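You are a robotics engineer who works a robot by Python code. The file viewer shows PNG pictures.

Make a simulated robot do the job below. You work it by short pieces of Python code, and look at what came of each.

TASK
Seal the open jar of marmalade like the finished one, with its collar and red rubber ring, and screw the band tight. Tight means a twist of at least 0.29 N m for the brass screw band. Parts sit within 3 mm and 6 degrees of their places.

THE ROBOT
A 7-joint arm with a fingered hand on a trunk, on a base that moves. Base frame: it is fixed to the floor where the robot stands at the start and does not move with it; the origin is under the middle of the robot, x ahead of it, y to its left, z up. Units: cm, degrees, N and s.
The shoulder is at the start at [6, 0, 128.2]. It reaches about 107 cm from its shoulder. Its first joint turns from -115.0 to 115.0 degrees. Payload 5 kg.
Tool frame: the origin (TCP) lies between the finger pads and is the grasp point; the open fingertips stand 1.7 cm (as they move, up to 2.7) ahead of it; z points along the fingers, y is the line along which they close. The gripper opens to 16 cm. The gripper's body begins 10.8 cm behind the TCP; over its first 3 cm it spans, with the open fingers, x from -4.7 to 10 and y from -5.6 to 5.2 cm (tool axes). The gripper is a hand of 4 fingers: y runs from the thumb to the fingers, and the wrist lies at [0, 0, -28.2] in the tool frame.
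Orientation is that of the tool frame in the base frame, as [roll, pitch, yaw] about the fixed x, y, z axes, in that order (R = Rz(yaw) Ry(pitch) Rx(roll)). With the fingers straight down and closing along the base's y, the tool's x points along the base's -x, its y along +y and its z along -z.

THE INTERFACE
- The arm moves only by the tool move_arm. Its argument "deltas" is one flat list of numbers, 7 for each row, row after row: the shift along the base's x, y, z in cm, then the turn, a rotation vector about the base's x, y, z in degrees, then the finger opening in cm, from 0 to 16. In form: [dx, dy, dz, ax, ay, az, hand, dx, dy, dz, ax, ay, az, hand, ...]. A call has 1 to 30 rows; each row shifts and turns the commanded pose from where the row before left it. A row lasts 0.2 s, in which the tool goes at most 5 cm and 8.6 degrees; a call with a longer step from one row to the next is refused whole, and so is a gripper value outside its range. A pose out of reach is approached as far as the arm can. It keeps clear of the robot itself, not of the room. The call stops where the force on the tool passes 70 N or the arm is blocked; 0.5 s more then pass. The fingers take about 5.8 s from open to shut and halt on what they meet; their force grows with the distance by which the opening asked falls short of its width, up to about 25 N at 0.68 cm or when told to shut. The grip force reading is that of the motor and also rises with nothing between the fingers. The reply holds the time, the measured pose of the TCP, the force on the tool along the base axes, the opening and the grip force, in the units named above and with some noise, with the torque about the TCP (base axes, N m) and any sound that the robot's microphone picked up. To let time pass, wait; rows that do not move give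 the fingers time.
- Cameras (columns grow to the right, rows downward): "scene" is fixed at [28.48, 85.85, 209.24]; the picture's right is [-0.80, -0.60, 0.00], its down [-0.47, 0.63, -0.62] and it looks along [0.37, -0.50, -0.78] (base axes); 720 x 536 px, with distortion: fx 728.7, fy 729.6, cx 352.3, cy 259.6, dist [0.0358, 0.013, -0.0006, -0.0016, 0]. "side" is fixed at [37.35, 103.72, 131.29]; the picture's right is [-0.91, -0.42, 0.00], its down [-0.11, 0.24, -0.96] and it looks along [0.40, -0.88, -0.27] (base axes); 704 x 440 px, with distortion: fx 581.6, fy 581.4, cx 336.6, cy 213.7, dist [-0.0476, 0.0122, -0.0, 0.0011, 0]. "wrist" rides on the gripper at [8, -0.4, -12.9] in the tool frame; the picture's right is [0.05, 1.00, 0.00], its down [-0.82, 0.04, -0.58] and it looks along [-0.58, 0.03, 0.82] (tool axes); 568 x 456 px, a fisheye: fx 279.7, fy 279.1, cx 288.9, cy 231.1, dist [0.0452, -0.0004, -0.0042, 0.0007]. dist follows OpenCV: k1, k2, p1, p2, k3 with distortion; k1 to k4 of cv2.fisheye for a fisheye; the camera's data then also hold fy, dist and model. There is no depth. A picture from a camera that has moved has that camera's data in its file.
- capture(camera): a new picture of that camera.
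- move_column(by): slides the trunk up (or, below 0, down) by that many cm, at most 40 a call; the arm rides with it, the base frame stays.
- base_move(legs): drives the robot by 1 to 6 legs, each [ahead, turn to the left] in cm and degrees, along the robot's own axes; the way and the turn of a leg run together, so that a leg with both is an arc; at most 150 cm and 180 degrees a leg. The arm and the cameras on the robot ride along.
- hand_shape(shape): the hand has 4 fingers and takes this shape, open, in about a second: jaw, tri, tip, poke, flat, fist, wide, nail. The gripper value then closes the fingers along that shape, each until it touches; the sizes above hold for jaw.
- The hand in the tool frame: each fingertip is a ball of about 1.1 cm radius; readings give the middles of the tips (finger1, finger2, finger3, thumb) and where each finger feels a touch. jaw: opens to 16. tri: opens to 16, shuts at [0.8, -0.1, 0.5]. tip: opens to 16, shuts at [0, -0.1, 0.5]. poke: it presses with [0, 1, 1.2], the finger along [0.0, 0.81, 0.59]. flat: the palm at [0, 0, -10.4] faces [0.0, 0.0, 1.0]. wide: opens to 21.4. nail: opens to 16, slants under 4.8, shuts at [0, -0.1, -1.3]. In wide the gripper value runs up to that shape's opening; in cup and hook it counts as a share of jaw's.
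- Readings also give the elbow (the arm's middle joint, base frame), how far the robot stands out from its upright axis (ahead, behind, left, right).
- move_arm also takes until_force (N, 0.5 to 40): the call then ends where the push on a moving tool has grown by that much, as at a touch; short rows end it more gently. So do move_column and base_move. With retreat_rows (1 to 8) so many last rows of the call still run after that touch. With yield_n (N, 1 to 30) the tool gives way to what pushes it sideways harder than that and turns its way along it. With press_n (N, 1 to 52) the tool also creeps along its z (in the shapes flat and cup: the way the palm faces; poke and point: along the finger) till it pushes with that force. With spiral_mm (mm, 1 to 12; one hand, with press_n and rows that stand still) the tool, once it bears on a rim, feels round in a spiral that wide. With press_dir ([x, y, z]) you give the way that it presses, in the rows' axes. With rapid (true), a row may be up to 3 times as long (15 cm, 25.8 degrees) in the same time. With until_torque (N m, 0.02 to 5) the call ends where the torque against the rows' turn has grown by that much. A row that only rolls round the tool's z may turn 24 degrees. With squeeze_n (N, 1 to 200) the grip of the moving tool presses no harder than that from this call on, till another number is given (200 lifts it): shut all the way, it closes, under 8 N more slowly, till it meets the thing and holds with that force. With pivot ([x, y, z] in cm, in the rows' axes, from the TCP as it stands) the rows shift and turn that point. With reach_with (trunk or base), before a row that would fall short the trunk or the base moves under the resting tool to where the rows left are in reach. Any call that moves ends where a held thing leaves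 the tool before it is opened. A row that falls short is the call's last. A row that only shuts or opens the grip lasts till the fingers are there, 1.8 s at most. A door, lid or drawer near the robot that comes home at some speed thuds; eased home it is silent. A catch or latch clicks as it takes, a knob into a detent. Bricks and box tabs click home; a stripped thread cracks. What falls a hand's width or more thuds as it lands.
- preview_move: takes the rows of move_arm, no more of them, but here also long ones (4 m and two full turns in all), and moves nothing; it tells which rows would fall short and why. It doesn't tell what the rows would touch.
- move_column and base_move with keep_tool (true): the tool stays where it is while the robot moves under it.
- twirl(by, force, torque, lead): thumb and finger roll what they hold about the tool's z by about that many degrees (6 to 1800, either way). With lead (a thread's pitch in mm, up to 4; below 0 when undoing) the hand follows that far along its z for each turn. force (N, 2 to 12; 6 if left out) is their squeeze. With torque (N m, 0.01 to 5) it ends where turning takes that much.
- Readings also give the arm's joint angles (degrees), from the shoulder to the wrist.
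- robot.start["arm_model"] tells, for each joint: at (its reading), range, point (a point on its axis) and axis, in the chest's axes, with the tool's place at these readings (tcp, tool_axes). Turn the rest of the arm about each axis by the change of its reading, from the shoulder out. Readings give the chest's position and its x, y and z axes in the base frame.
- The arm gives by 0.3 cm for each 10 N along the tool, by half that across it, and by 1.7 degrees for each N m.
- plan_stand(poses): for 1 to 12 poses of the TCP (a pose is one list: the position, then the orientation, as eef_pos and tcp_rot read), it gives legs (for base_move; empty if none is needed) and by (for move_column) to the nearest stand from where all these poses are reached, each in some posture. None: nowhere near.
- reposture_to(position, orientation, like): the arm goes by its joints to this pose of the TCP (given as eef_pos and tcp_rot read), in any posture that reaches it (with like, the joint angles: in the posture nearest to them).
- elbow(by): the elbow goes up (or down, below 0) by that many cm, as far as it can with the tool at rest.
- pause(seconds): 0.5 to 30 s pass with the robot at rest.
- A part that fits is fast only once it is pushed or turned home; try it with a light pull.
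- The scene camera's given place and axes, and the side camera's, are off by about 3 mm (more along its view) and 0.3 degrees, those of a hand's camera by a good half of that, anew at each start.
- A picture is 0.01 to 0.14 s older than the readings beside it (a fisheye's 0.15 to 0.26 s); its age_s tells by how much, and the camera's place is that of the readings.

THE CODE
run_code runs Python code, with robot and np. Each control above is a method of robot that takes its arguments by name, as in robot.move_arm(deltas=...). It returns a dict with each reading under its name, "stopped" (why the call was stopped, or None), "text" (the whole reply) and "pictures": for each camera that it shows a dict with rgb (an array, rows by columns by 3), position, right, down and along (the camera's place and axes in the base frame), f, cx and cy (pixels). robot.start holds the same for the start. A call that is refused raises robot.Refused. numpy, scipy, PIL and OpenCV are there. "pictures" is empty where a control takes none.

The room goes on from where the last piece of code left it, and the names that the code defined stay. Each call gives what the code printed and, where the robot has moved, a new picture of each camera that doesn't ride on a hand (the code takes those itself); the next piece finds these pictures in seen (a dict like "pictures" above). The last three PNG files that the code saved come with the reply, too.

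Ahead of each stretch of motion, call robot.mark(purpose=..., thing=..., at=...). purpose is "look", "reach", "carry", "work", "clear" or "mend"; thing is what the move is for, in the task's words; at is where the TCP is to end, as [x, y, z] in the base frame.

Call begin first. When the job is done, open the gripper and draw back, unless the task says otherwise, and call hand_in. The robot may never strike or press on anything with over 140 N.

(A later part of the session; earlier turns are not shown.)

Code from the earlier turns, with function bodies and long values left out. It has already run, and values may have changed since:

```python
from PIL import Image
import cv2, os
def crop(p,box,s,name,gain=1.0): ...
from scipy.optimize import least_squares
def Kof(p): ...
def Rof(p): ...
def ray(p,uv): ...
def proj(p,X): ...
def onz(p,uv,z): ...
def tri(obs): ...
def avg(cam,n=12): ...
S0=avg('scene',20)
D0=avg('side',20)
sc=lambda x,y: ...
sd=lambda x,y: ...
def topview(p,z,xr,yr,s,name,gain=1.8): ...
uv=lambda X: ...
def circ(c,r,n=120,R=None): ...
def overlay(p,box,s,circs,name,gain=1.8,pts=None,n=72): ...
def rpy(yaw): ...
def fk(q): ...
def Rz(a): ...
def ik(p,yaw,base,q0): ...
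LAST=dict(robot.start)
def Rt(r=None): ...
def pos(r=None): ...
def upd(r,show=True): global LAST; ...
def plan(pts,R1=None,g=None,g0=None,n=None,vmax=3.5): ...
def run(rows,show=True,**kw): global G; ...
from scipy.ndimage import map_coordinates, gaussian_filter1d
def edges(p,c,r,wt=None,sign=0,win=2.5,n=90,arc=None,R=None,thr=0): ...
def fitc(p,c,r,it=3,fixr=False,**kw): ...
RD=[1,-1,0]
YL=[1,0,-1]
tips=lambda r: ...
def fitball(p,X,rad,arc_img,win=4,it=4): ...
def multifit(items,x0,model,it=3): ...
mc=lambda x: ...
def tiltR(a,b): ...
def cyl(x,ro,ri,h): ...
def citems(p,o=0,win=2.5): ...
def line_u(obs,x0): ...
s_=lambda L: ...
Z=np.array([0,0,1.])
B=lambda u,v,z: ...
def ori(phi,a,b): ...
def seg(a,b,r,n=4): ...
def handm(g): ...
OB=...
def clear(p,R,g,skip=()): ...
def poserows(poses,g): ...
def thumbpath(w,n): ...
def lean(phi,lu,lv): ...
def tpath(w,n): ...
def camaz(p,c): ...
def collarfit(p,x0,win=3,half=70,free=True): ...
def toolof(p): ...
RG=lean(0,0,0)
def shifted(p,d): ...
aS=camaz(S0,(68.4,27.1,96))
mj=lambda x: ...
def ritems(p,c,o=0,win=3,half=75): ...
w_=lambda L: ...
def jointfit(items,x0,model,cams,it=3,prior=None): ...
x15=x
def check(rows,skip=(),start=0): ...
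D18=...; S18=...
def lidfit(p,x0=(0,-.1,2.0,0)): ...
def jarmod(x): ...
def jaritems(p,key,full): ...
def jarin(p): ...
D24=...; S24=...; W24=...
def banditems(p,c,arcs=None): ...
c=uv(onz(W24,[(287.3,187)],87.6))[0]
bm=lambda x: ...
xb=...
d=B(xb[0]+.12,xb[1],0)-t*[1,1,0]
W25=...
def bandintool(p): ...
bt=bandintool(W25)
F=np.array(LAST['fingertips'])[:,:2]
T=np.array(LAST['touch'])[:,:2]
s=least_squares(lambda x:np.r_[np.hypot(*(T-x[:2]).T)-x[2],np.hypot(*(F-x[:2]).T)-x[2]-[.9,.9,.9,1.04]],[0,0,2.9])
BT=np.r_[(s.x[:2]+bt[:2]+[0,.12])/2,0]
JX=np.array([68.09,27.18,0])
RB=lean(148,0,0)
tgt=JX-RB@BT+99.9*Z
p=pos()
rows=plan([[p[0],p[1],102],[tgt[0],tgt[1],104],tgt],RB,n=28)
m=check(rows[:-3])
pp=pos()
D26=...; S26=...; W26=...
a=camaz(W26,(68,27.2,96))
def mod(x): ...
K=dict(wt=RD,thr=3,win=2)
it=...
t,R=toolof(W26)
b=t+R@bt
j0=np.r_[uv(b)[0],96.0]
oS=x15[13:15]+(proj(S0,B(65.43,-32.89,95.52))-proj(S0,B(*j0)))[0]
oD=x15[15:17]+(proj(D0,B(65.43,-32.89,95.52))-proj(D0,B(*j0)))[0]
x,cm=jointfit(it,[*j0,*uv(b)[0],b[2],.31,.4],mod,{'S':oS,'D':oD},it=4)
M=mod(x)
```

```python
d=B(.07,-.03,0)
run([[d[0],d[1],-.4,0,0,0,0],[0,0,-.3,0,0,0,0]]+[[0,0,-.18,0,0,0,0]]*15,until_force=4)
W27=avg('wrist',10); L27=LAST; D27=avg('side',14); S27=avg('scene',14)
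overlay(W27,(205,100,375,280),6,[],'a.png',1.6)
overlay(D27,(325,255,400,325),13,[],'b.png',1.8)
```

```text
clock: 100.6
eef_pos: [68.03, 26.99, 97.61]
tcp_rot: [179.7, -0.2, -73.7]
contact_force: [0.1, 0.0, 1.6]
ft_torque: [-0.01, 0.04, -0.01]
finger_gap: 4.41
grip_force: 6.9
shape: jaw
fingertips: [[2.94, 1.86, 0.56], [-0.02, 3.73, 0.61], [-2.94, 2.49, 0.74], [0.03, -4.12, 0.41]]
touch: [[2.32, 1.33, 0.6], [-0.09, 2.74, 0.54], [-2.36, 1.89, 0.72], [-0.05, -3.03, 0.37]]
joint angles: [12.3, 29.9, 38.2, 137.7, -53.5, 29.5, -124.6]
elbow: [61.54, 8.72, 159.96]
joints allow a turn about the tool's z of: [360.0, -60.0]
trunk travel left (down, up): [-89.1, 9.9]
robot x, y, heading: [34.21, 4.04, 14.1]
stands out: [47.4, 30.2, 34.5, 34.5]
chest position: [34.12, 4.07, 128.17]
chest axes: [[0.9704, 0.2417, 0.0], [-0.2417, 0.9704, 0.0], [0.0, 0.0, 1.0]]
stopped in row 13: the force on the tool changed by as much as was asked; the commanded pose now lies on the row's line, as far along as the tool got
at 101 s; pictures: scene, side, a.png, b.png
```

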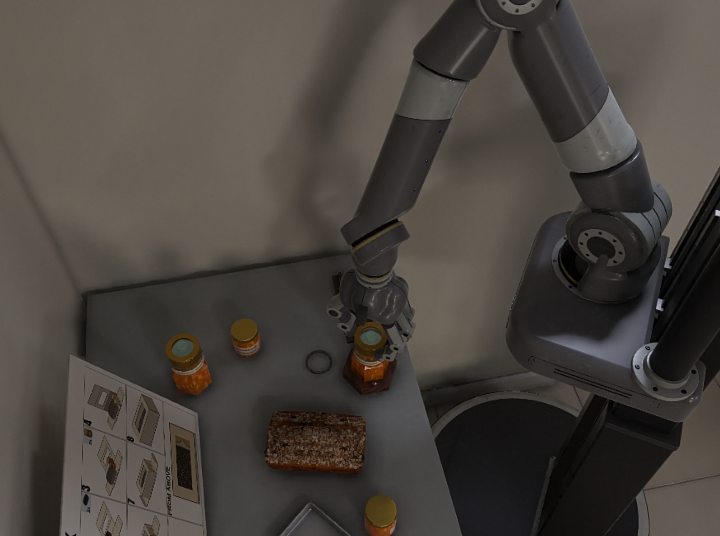

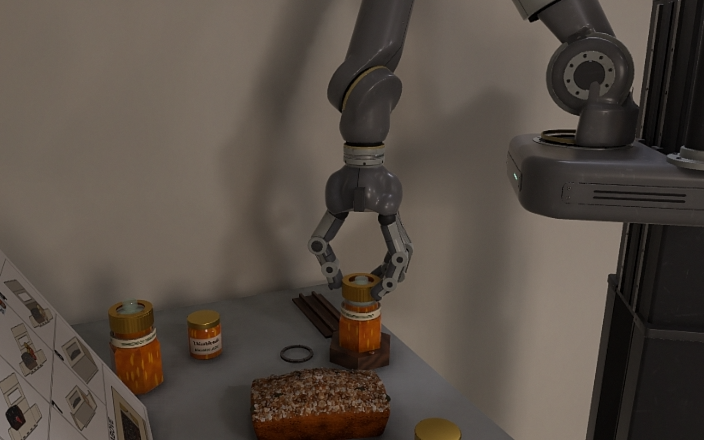

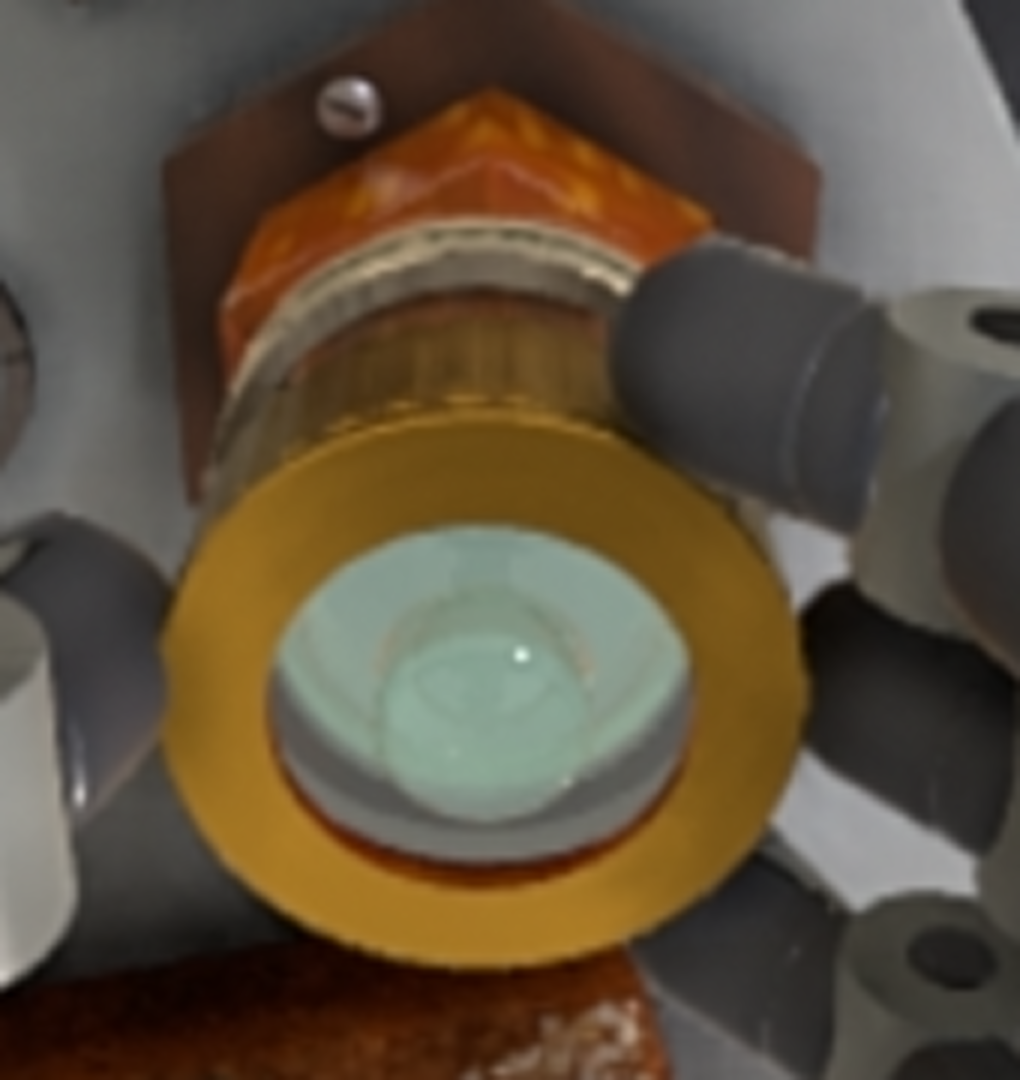

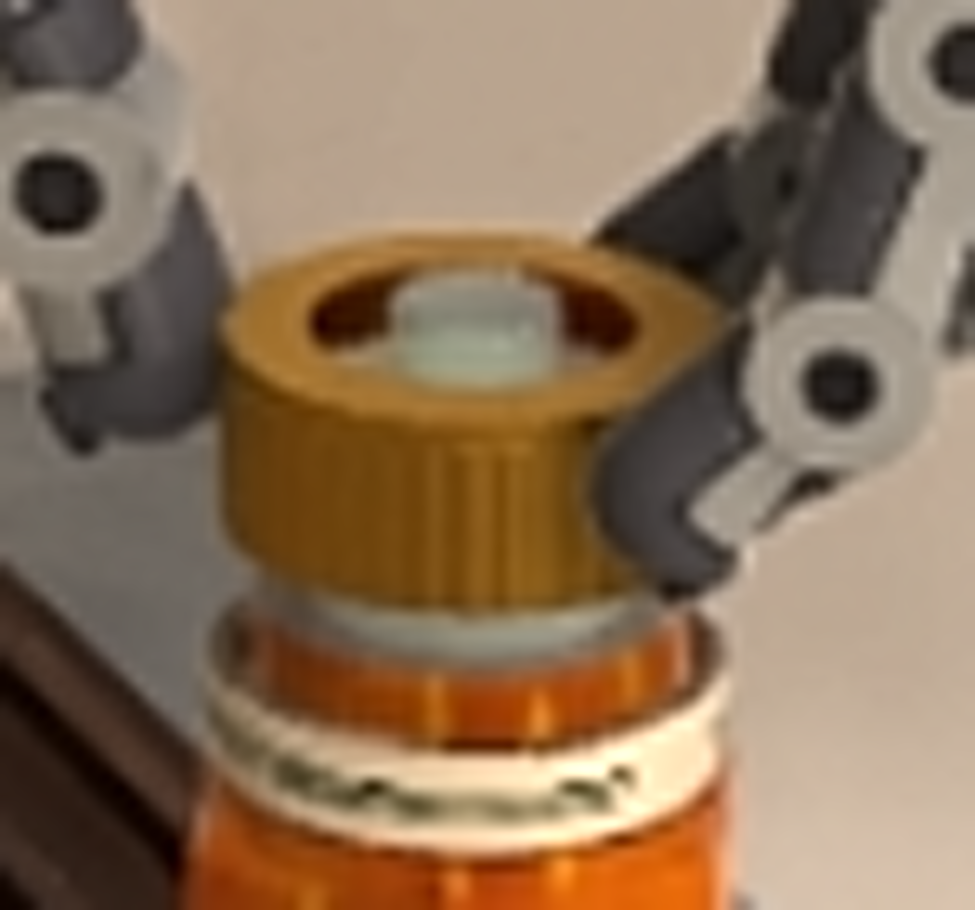

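```python
robot.mark(purpose='work',thing='brass screw band',at=[68.09,27.18,96.8])
BT=np.array([-.17,-.14,0])
def turn(steps,**kw):
    pv=[float(v) for v in Rt()@BT]
    return run([[0,0,0,0,0,-s,0] for s in steps],pivot=pv,**kw)
r=turn([3,6]+[8.5]*22,press_n=4,until_torque=.15,squeeze_n=9)
W28=avg('wrist',6); L28=LAST; D28=avg('side',10)
overlay(W28,(205,100,375,280),6,[],'a.png',1.6)
overlay(D28,(325,255,400,325),13,[],'b.png',1.8)
```

```text
clock: 105.8
eef_pos: [68.42, 27.32, 97.42]
tcp_rot: [179.8, 0.0, 90.1]
contact_force: [-1.1, 2.1, 1.8]
ft_torque: [0.07, 0.02, 0.0]
finger_gap: 4.49
grip_force: 9.0
shape: jaw
fingertips: [[2.94, 1.86, 0.56], [-0.02, 3.73, 0.61], [-3.01, 2.56, 0.65], [0.03, -4.12, 0.41]]
touch: [[2.33, 1.37, 0.62], [-0.05, 2.8, 0.61], [-2.37, 1.94, 0.59], [-0.15, -3.09, 0.34]]
joint angles: [-28.9, 24.8, -5.8, 137.2, 2.3, 20.9, 25.1]
elbow: [55.08, 18.55, 161.6]
joints allow a turn about the tool's z of: [230.0, -250.0]
trunk travel left (down, up): [-89.1, 9.9]
robot x, y, heading: [34.21, 4.04, 14.1]
stands out: [47.0, 30.2, 34.5, 34.5]
chest position: [33.99, 4.2, 128.32]
chest axes: [[0.9704, 0.2417, 0.0003], [-0.2417, 0.9704, -0.0007], [-0.0005, 0.0006, 1.0]]
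at 106 s; pictures: scene, side, a.png, b.png
```

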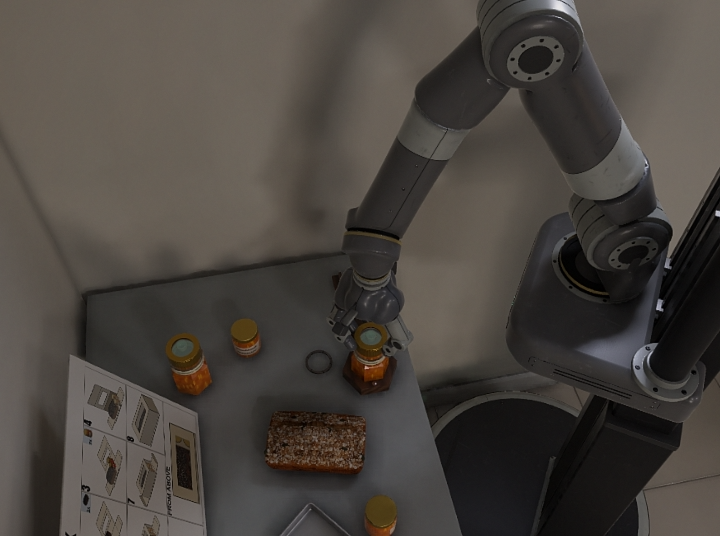

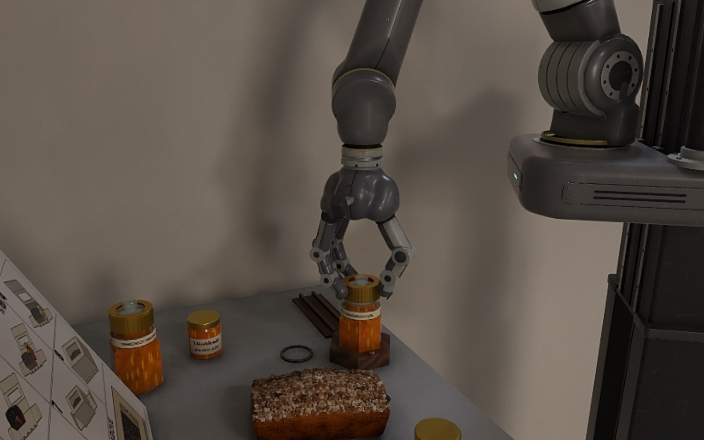

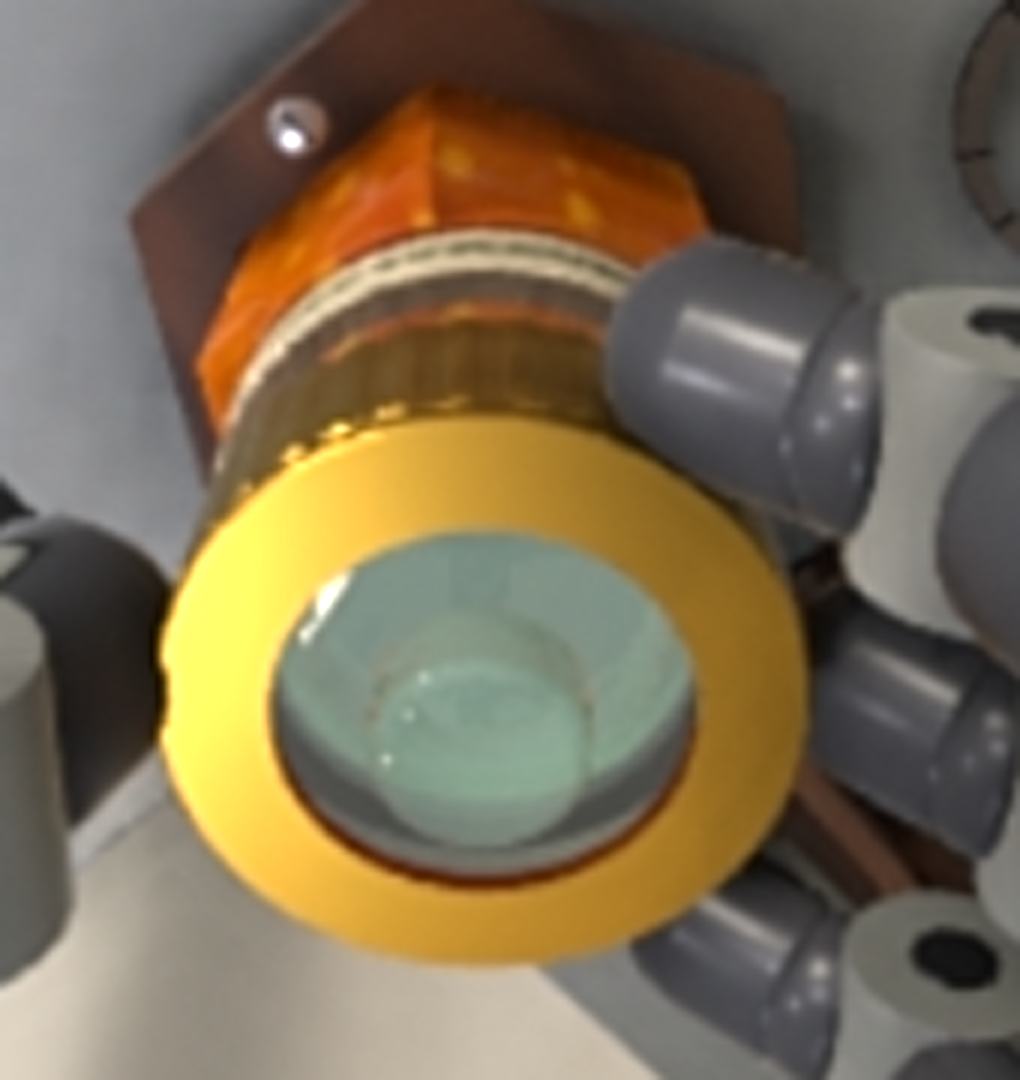

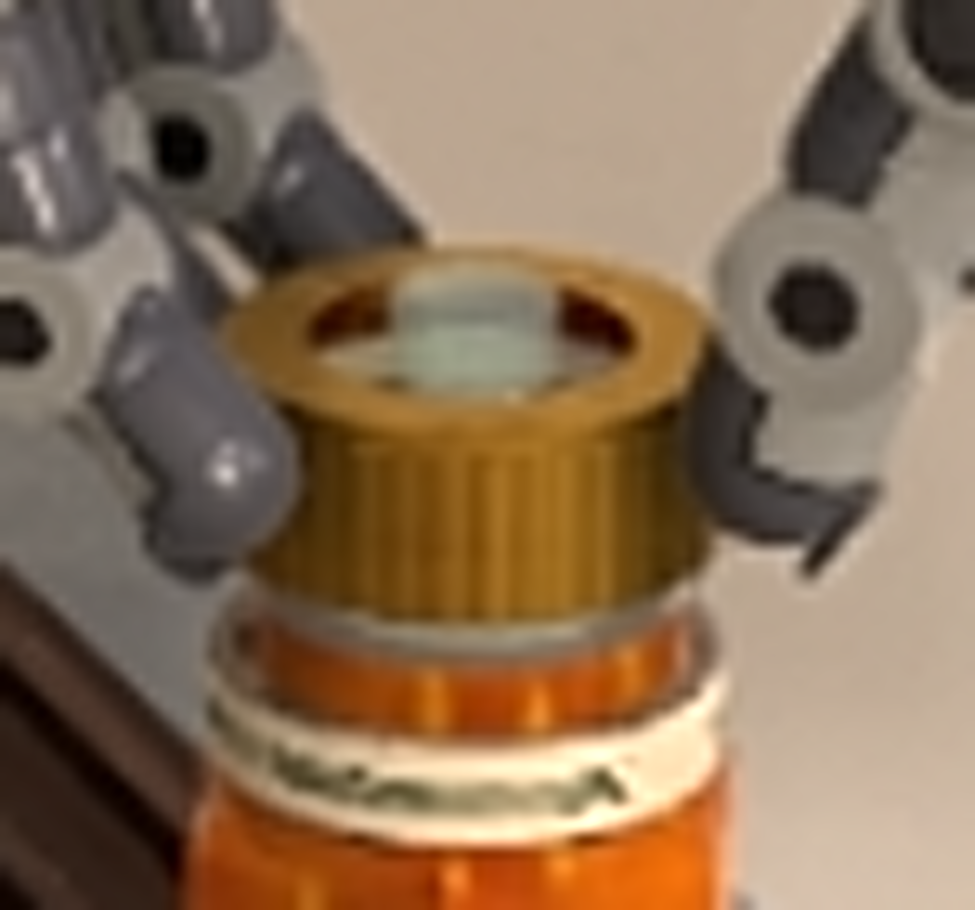

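```python
S28=avg('scene',10)
def shift(p,q,box):
    x0,y0,x1,y1=box; Y,X=np.mgrid[y0:y1,x0:x1].astype(float)
    def feat(im): g=cv2.GaussianBlur(np.log(im.astype(np.float32)+12),(0,0),.8); return g-cv2.GaussianBlur(g,(0,0),3)
    A=feat(p['rgb']);Bq=feat(q['rgb'])
    f=lambda d:np.concatenate([(map_coordinates(Bq[...,k].astype(float),[Y+d[1],X+d[0]],order=1)-A[y0:y1,x0:x1,k]).ravel() for k in range(3)])
    return least_squares(f,[.05,.05],diff_step=None,loss='soft_l1',f_scale=.03).x
for nm,q in (('26',D26),('27',D27),('28',D28)):
    print(nm,'D collar',shift(D24,q,(343,310,380,322)),'body',shift(D24,q,(337,325,384,345)),'holder',shift(D24,q,(327,355,392,368)),'grey',shift(D24,q,(278,343,316,365)))
for nm,q in (('26',S26),('27',S27),('28',S28)):
    print(nm,'S collar',shift(S24,q,(360,360,380,367)),'body',shift(S24,q,(355,368,386,380)),'holder',shift(S24,q,(350,382,395,396)),'grey',shift(S24,q,(303,348,335,377)))
Image.fromarray(np.hstack([overlay(p,(325,270,395,375),8,[],None,1.8) for p in (D24,D28)])).save('a.png')
Image.fromarray(np.hstack([overlay(p,(335,315,405,400),8,[],None,1.8) for p in (S24,S28)])).save('b.png')
print(bandintool(W27),bandintool(W28),toolof(W27)[0],toolof(W28)[0])
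```

```text
26 D collar [0.008 0.006] body [ 0.011 -0.002] holder [0.    0.006] grey [0.004 0.   ]
27 D collar [-0.185 -0.1  ] body [-0.077 -0.107] holder [0.    0.018] grey [0.009 0.   ]
28 D collar [-0.214 -0.595] body [-0.123 -0.329] holder [-0.     0.003] grey [0.019 0.   ]
26 S collar [0.038 0.071] body [0.006 0.009] holder [0.    0.023] grey [ 0.018 -0.003]
27 S collar [0.022 0.006] body [-0.027 -0.228] holder [-0.     0.014] grey [0.035 0.   ]
28 S collar [ 0.215 -0.521] body [-0.    -0.509] holder [ 0.    -0.003] grey [ 0.049 -0.   ]
[('W', 0, 52, -0.09, 0.47), ('W', 1, 89, 0.2, 0.71)]
[('W', 0, 52, 0.2, 0.36), ('W', 1, 90, -0.2, 0.66)]
[-0.295 -0.297 -0.165] [-0.088 -0.278 -0.407] [68.093 26.747 97.704] [68.529 27.29  97.259]
at 106 s; pictures: a.png, b.png
```

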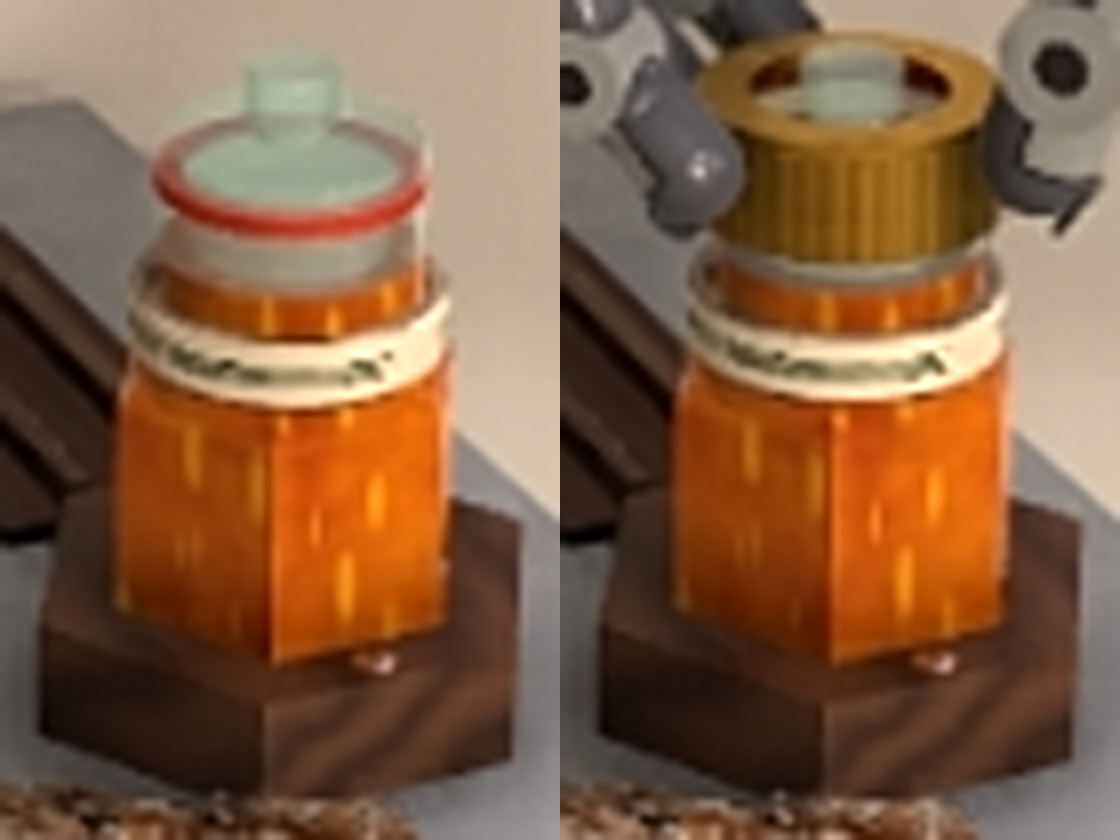

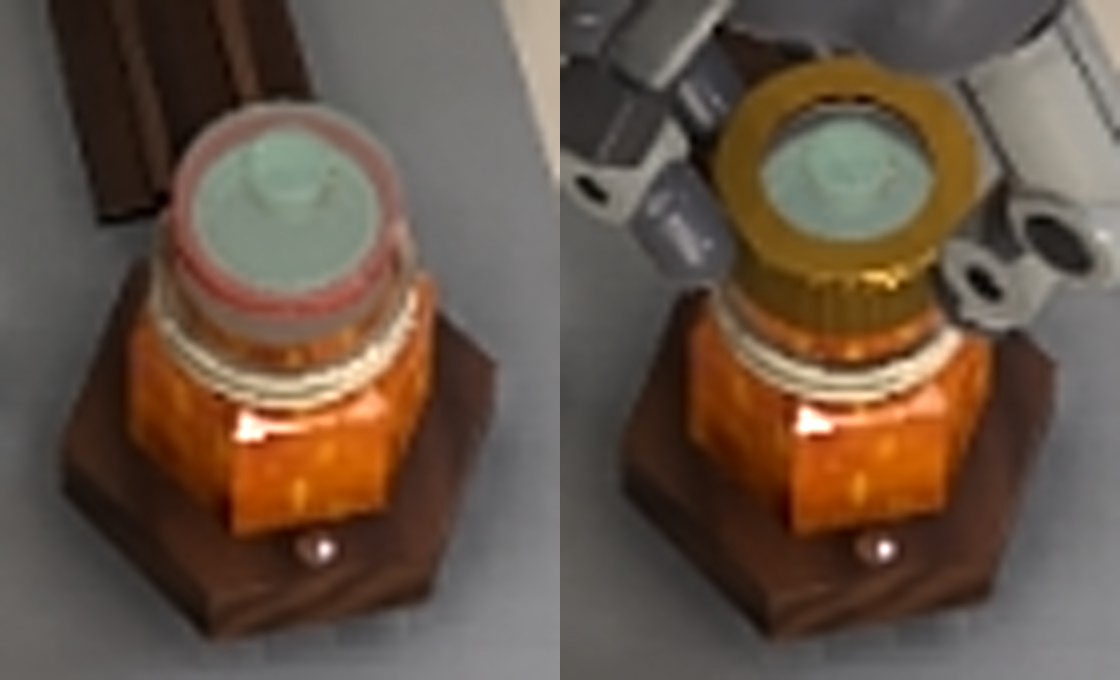

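```python
BT=np.array([-.2,-.11,0])
def turn(steps,shift=None,**kw):
    rows=np.array([[0,0,0,0,0,-s,0] for s in steps],float)
    if shift is not None: rows[:3,:3]+=np.array(shift)/3
    return run(rows,pivot=[float(v) for v in Rt()@BT],**kw)
r=turn([4]+[8.5]*21+[4],shift=B(-.03,.17,0),press_n=4,until_torque=.15)
W29=avg('wrist',6); L29=LAST; D29=avg('side',10); S29=avg('scene',10)
print('D body',shift(D24,D29,(337,325,384,345)),'S body',shift(S24,S29,(355,368,386,380)))
overlay(W29,(205,100,375,280),6,[],'a.png',1.6)
overlay(D29,(325,255,400,325),13,[],'b.png',1.8)
```

```text
clock: 110.8
eef_pos: [67.94, 26.97, 97.04]
tcp_rot: [179.9, 0.0, -96.6]
contact_force: [-0.3, 0.7, 3.3]
ft_torque: [0.02, 0.0, 0.05]
finger_gap: 4.49
grip_force: 8.8
shape: jaw
fingertips: [[2.94, 1.86, 0.56], [-0.02, 3.73, 0.61], [-3.01, 2.56, 0.65], [0.03, -4.12, 0.41]]
touch: [[2.19, 1.34, 0.62], [-0.11, 2.76, 0.58], [-2.4, 1.91, 0.63], [-0.23, -3.07, 0.42]]
joint angles: [-71.0, 37.7, -51.8, 137.8, 52.1, 38.3, 158.8]
elbow: [45.34, 30.25, 157.34]
joints allow a turn about the tool's z of: [40.0, -360.0]
trunk travel left (down, up): [-89.1, 9.9]
robot x, y, heading: [34.21, 4.04, 14.1]
stands out: [47.3, 30.2, 34.5, 34.5]
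chest position: [34.02, 4.15, 128.32]
chest axes: [[0.9704, 0.2417, 0.0001], [-0.2417, 0.9704, -0.0002], [-0.0002, 0.0002, 1.0]] 

D body [-0.079 -0.067] S body [-0.113 -0.185]
at 111 s; pictures: scene, side, a.png, b.png
```

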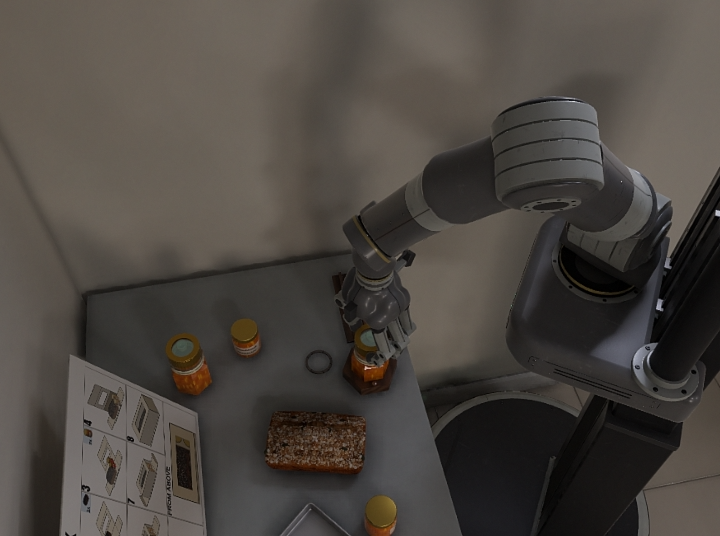

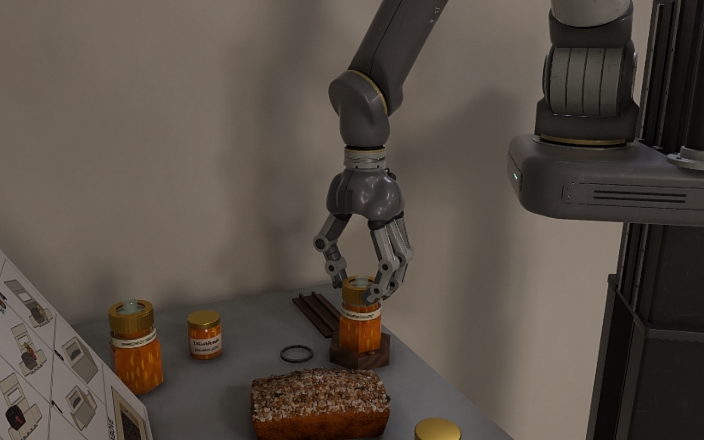

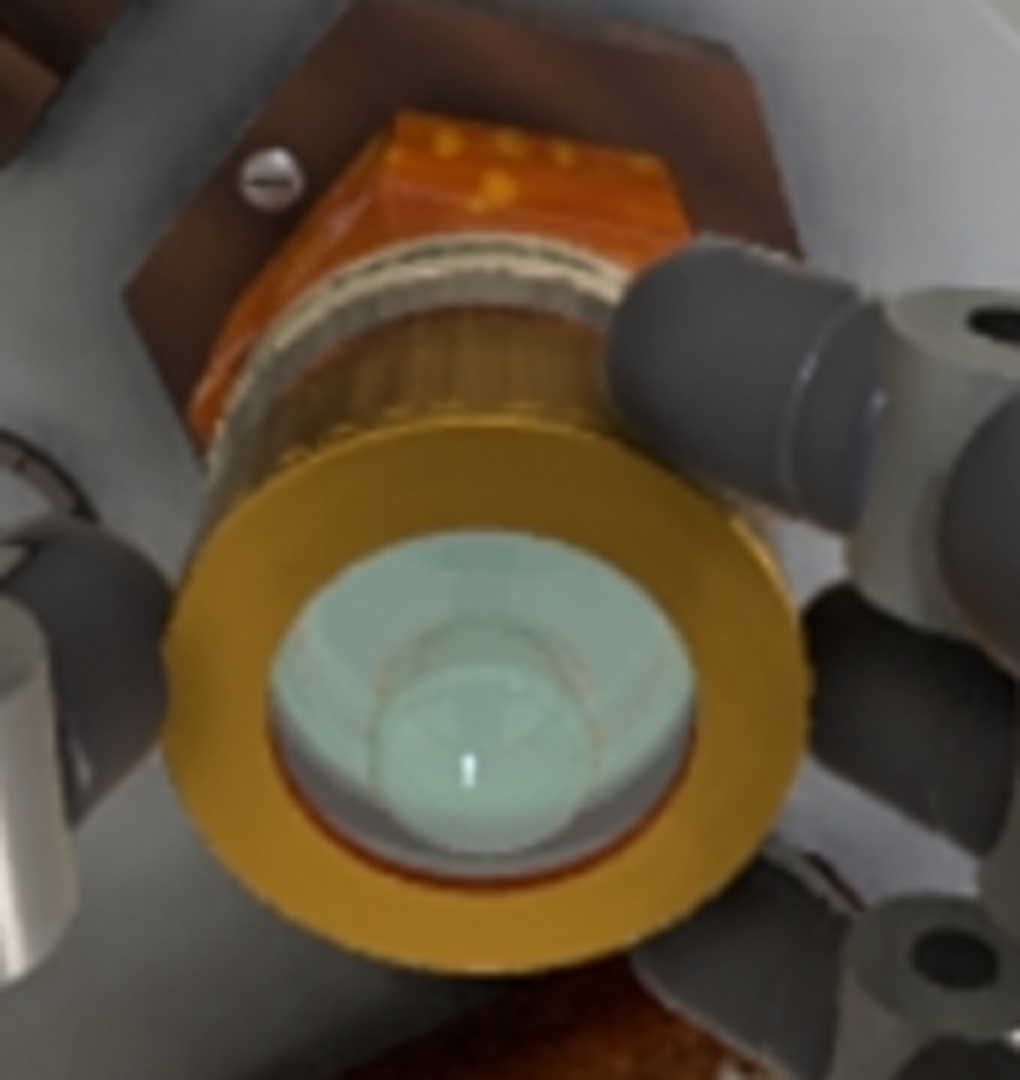

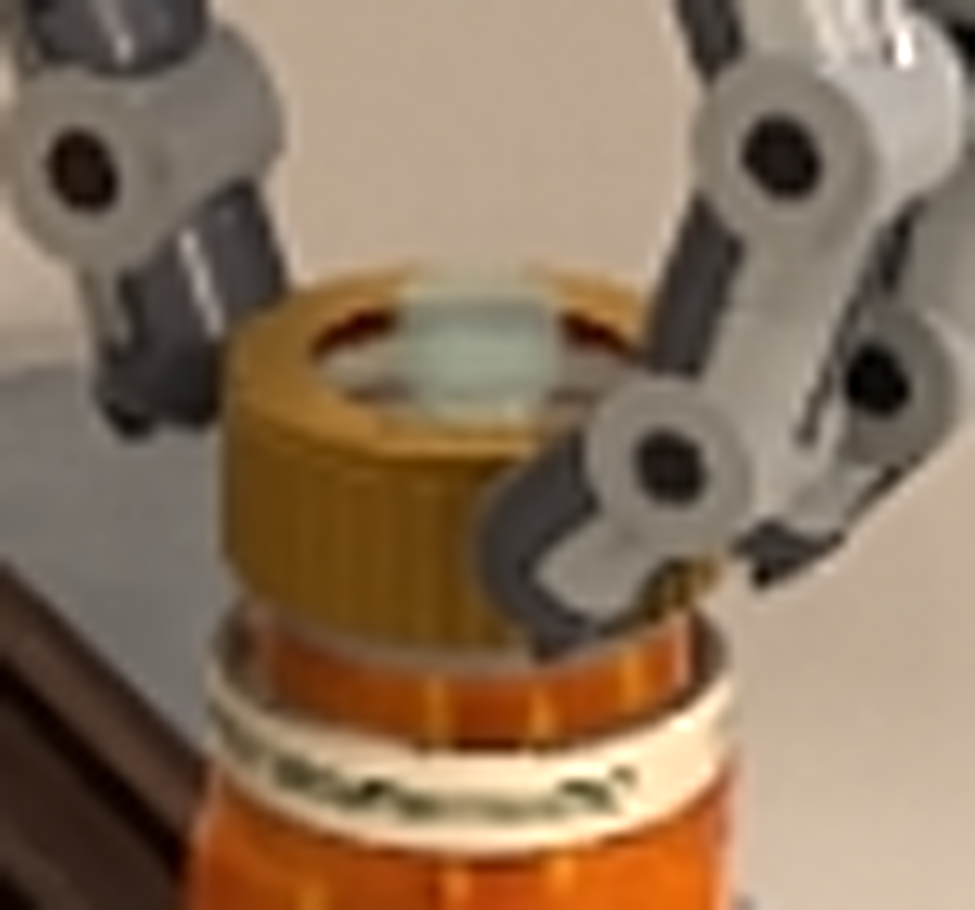

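```python
d=Rt()@BT
steps=[10,18]+[23.5]*10+[18,10,3]
rows=[[0,0,0,0,0,0,7.6],[d[0],d[1],0,0,0,4,7.6]]+[[0,0,0,0,0,s,7.6] for s in steps]
print(4+sum(steps))
run(rows)
W30=avg('wrist',6); L30=LAST
bt2=bandintool(W30); print(bt2)
overlay(W30,(190,100,400,280),5,[],'a.png',1.6)
```

```text
298.0
clock: 115.5
eef_pos: [68.01, 27.04, 97.02]
tcp_rot: [-179.9, 0.1, -157.7]
contact_force: [0.1, 1.1, 0.7]
ft_torque: [0.02, -0.03, 0.02]
finger_gap: 7.6
grip_force: 0.1
shape: jaw
fingertips: [[3.04, 4.86, 0.57], [0.0, 4.89, 0.6], [-2.99, 4.69, 0.57], [-0.01, -5.08, 0.38]]
joint angles: [-5.3, 26.5, 19.4, 137.8, -33.1, 21.9, -54.6]
elbow: [59.08, 13.4, 161.38]
joints allow a turn about the tool's z of: [340.0, -140.0]
trunk travel left (down, up): [-89.1, 9.9]
robot x, y, heading: [34.21, 4.04, 14.1]
stands out: [45.1, 30.2, 34.5, 34.5]
chest position: [34.06, 4.18, 128.2]
chest axes: [[0.9704, 0.2417, -0.0001], [-0.2417, 0.9704, -0.0001], [0.0001, 0.0001, 1.0]] 

[('W', 0, 52, 0.12, 0.51), ('W', 1, 87, 0.02, 0.73)]
[-0.135 -0.077 -0.382]
at 115 s; pictures: scene, side, a.png
```

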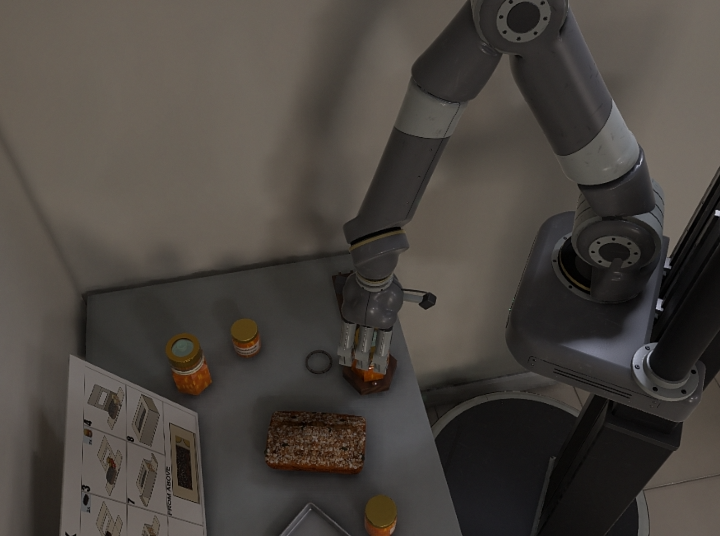

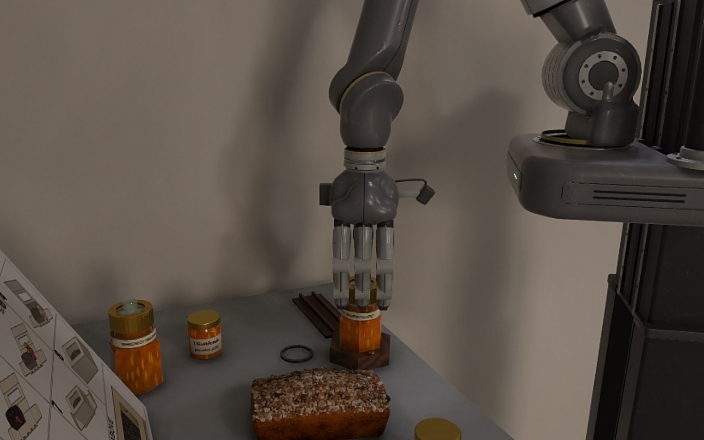

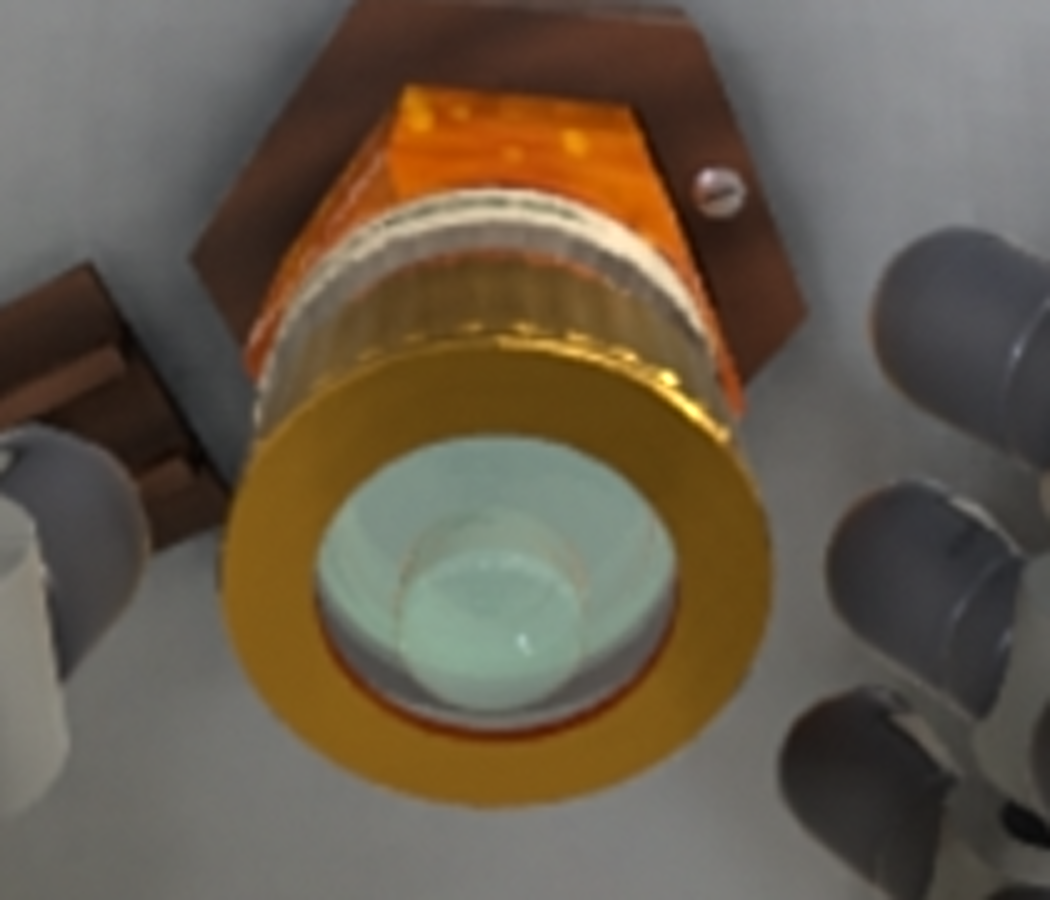

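```python
d=Rt()@np.array([-.17,.1,.1])
run([[*d,0,0,0,7.0],[0,0,0,0,0,0,0],[0,0,0,0,0,0,0]],squeeze_n=12)
F=np.array(LAST['fingertips'])[:,:2]
ok=all(t is not None for t in LAST.get('touch',[None]))
if ok:
    T=np.array(LAST['touch'])[:,:2]
    s=least_squares(lambda x:np.r_[np.hypot(*(T-x[:2]).T)-x[2],np.hypot(*(F-x[:2]).T)-x[2]-[.9,.9,.9,1.04]],[0,0,2.9]); print(s.x)
    W31=avg('wrist',4); b=bandintool(W31); print(b)
    BT=np.r_[(s.x[:2]+b[:2]+[0,.15])/2,0]; print(BT)
    r=turn([4]+[7]*29,press_n=4,until_torque=.12)
    W32=avg('wrist',6); L32=LAST; D32=avg('side',10); S32=avg('scene',10)
    print('D body',shift(D24,D32,(337,325,384,345)),'S body',shift(S24,S32,(355,368,386,380)))
    overlay(W32,(205,100,375,280),6,[],'a.png',1.6)
    overlay(D32,(325,255,400,345),11,[],'b.png',1.8)
```

```text
clock: 118.3
eef_pos: [68.29, 27.36, 96.92]
tcp_rot: [-180.0, 0.1, -158.1]
contact_force: [0.1, -0.3, -0.8]
mean force: [0.37, 0.23, 0.26]
ft_torque: [0.04, 0.03, 0.0]
finger_gap: 4.52
grip_force: 12.1
shape: jaw
fingertips: [[2.98, 2.36, 0.54], [-0.02, 3.79, 0.7], [-3.03, 2.13, 0.6], [0.0, -3.86, 0.44]]
touch: [[2.46, 1.82, 0.59], [-0.06, 2.83, 0.64], [-2.21, 1.76, 0.51], [0.13, -2.9, 0.41]]
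joint angles: [-5.2, 26.8, 19.5, 137.3, -33.0, 22.2, -54.6]
elbow: [59.44, 13.58, 161.01]
joints allow a turn about the tool's z of: [340.0, -140.0]
trunk travel left (down, up): [-89.1, 9.9]
robot x, y, heading: [34.21, 4.04, 14.1]
stands out: [45.4, 30.2, 34.5, 34.5]
chest position: [34.04, 4.18, 128.2]
chest axes: [[0.9704, 0.2416, 0.0], [-0.2416, 0.9704, -0.0001], [0.0, 0.0001, 1.0]] 

[0.106 0.01  2.877]
[('W', 0, 52, 0.11, 0.52), ('W', 1, 88, 0.01, 0.85)]
[ 0.091 -0.139 -0.398]
[0.099 0.01  0.   ]
clock: 124.8
eef_pos: [68.12, 27.28, 96.64]
tcp_rot: [179.8, -0.2, -5.1]
contact_force: [-1.3, 1.9, 3.8]
ft_torque: [-0.03, 0.0, 0.05]
finger_gap: 4.46
grip_force: 11.7
shape: jaw
fingertips: [[2.98, 2.36, 0.54], [-0.02, 3.79, 0.7], [-3.03, 2.13, 0.6], [0.0, -3.86, 0.44]]
touch: [[2.39, 1.72, 0.67], [-0.02, 2.86, 0.53], [-2.33, 1.71, 0.55], [0.13, -2.91, 0.38]]
joint angles: [-51.6, 29.3, -29.6, 137.5, 34.4, 24.7, 89.5]
elbow: [50.76, 24.55, 160.34]
joints allow a turn about the tool's z of: [130.0, -350.0]
trunk travel left (down, up): [-89.1, 9.9]
robot x, y, heading: [34.21, 4.04, 14.1]
stands out: [49.0, 30.2, 34.5, 34.5]
chest position: [34.01, 4.18, 128.2]
chest axes: [[0.9704, 0.2417, 0.0003], [-0.2417, 0.9704, -0.0002], [-0.0003, 0.0001, 1.0]] 

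D body [-0.659  0.079] S body [-0.711  0.245]
at 125 s; pictures: scene, side, a.png, b.png
```

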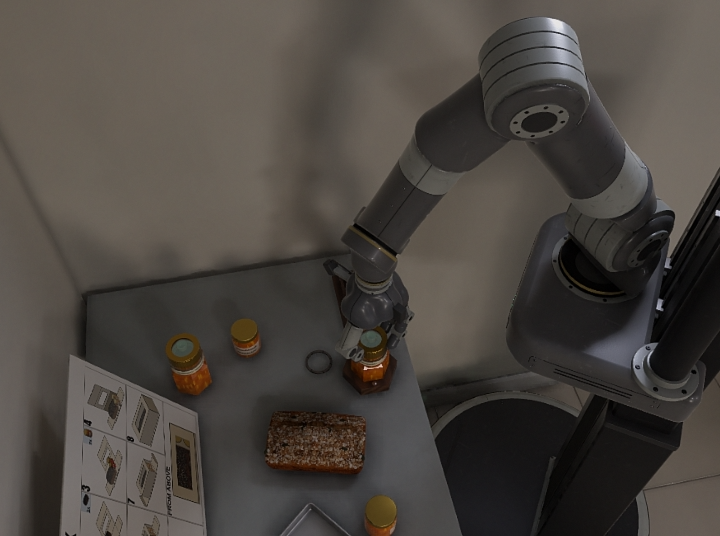

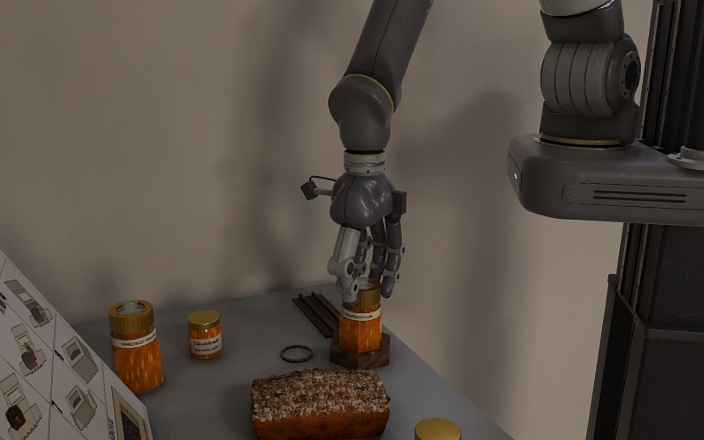

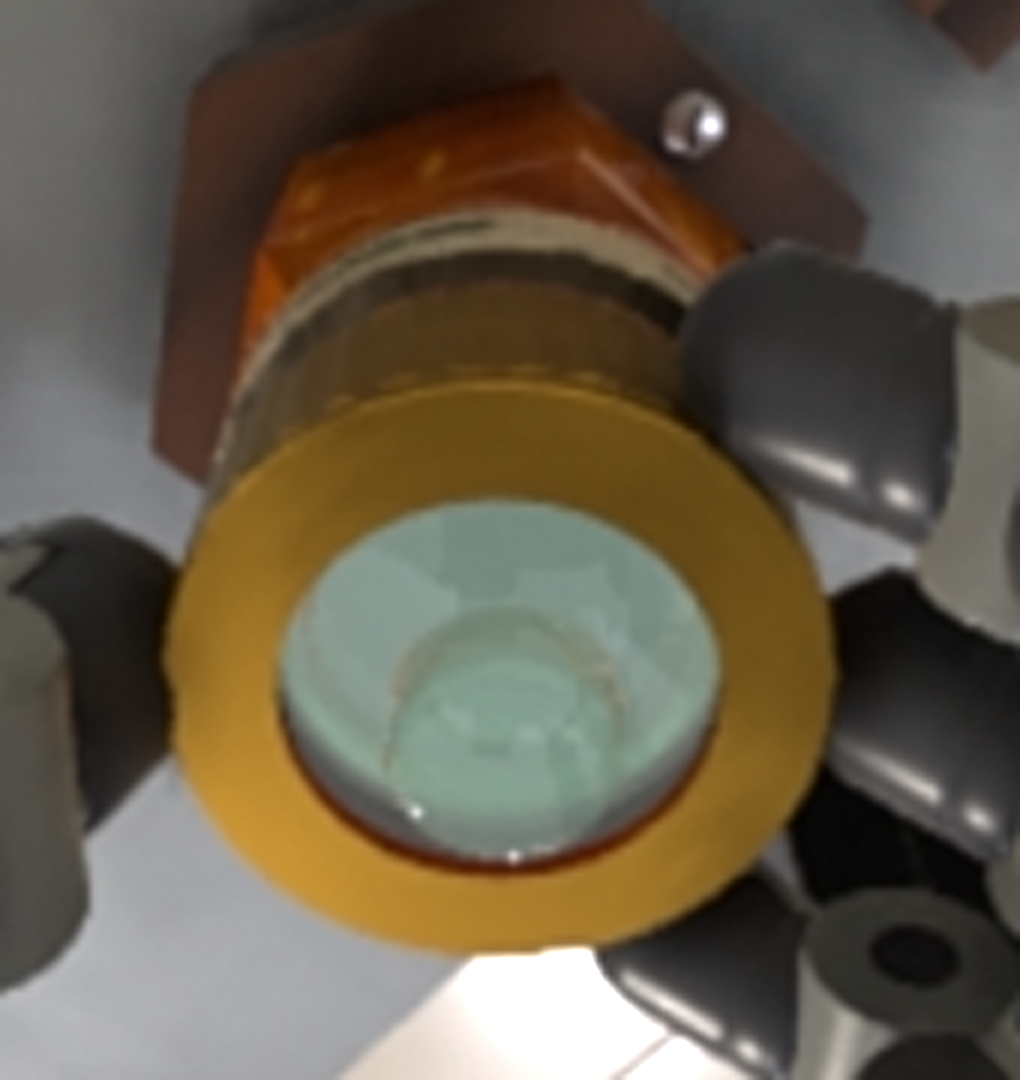

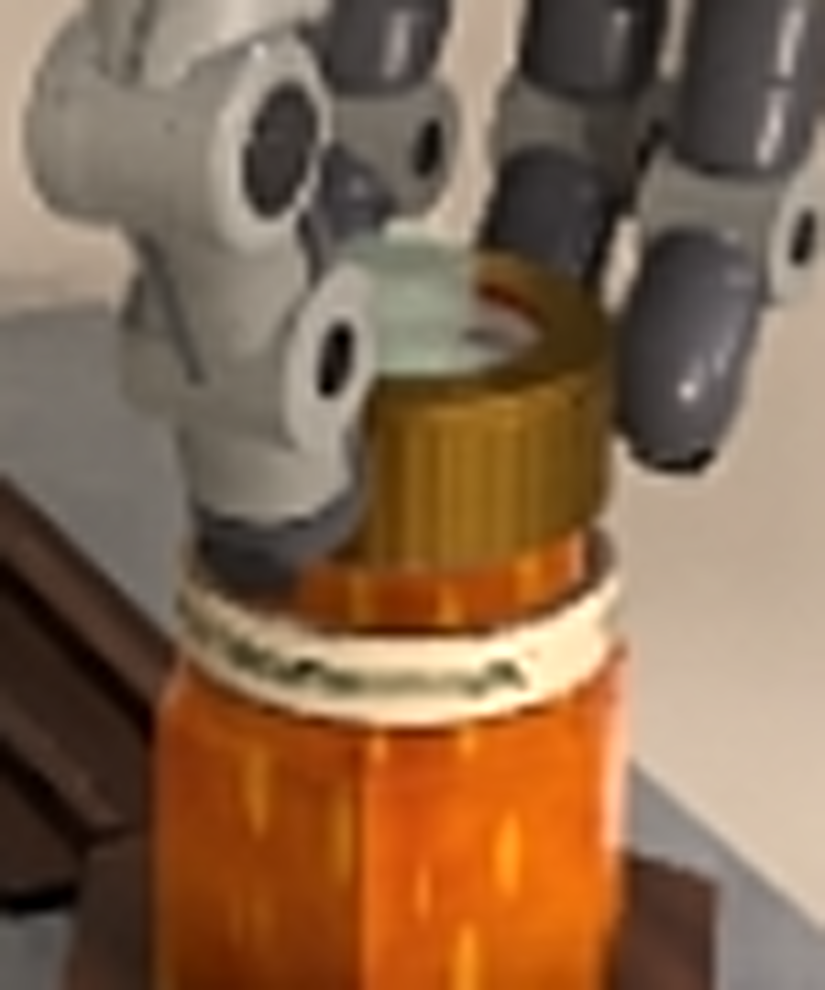

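```python
r=turn([3]*30,shift=[-.05,.06,0],press_n=4,until_torque=.14)
D33=avg('side',10); print('D body',shift(D24,D33,(337,325,384,345)))
overlay(D33,(325,255,400,345),11,[],'b.png',1.8)
```

```text
clock: 131.2
eef_pos: [68.05, 27.42, 96.55]
tcp_rot: [180.0, -0.2, -95.3]
contact_force: [-0.4, -0.5, 3.9]
ft_torque: [-0.03, 0.1, 0.05]
finger_gap: 4.43
grip_force: 12.3
shape: jaw
fingertips: [[3.04, 2.45, 0.7], [-0.02, 3.79, 0.7], [-3.06, 2.03, 0.55], [0.0, -3.86, 0.44]]
touch: [[2.35, 1.81, 0.7], [-0.11, 2.97, 0.66], [-2.29, 1.59, 0.6], [0.11, -2.9, 0.43]]
joint angles: [-71.2, 39.2, -51.3, 137.0, 53.7, 38.5, 157.0]
elbow: [45.28, 31.71, 156.83]
joints allow a turn about the tool's z of: [40.0, -360.0]
trunk travel left (down, up): [-89.1, 9.9]
robot x, y, heading: [34.21, 4.04, 14.1]
stands out: [47.5, 30.2, 34.5, 34.5]
chest position: [34.03, 4.17, 128.2]
chest axes: [[0.9704, 0.2416, 0.0001], [-0.2416, 0.9704, 0.0], [-0.0001, 0.0, 1.0]] 

D body [-0.665 -0.   ]
at 131 s; pictures: scene, side, b.png
```

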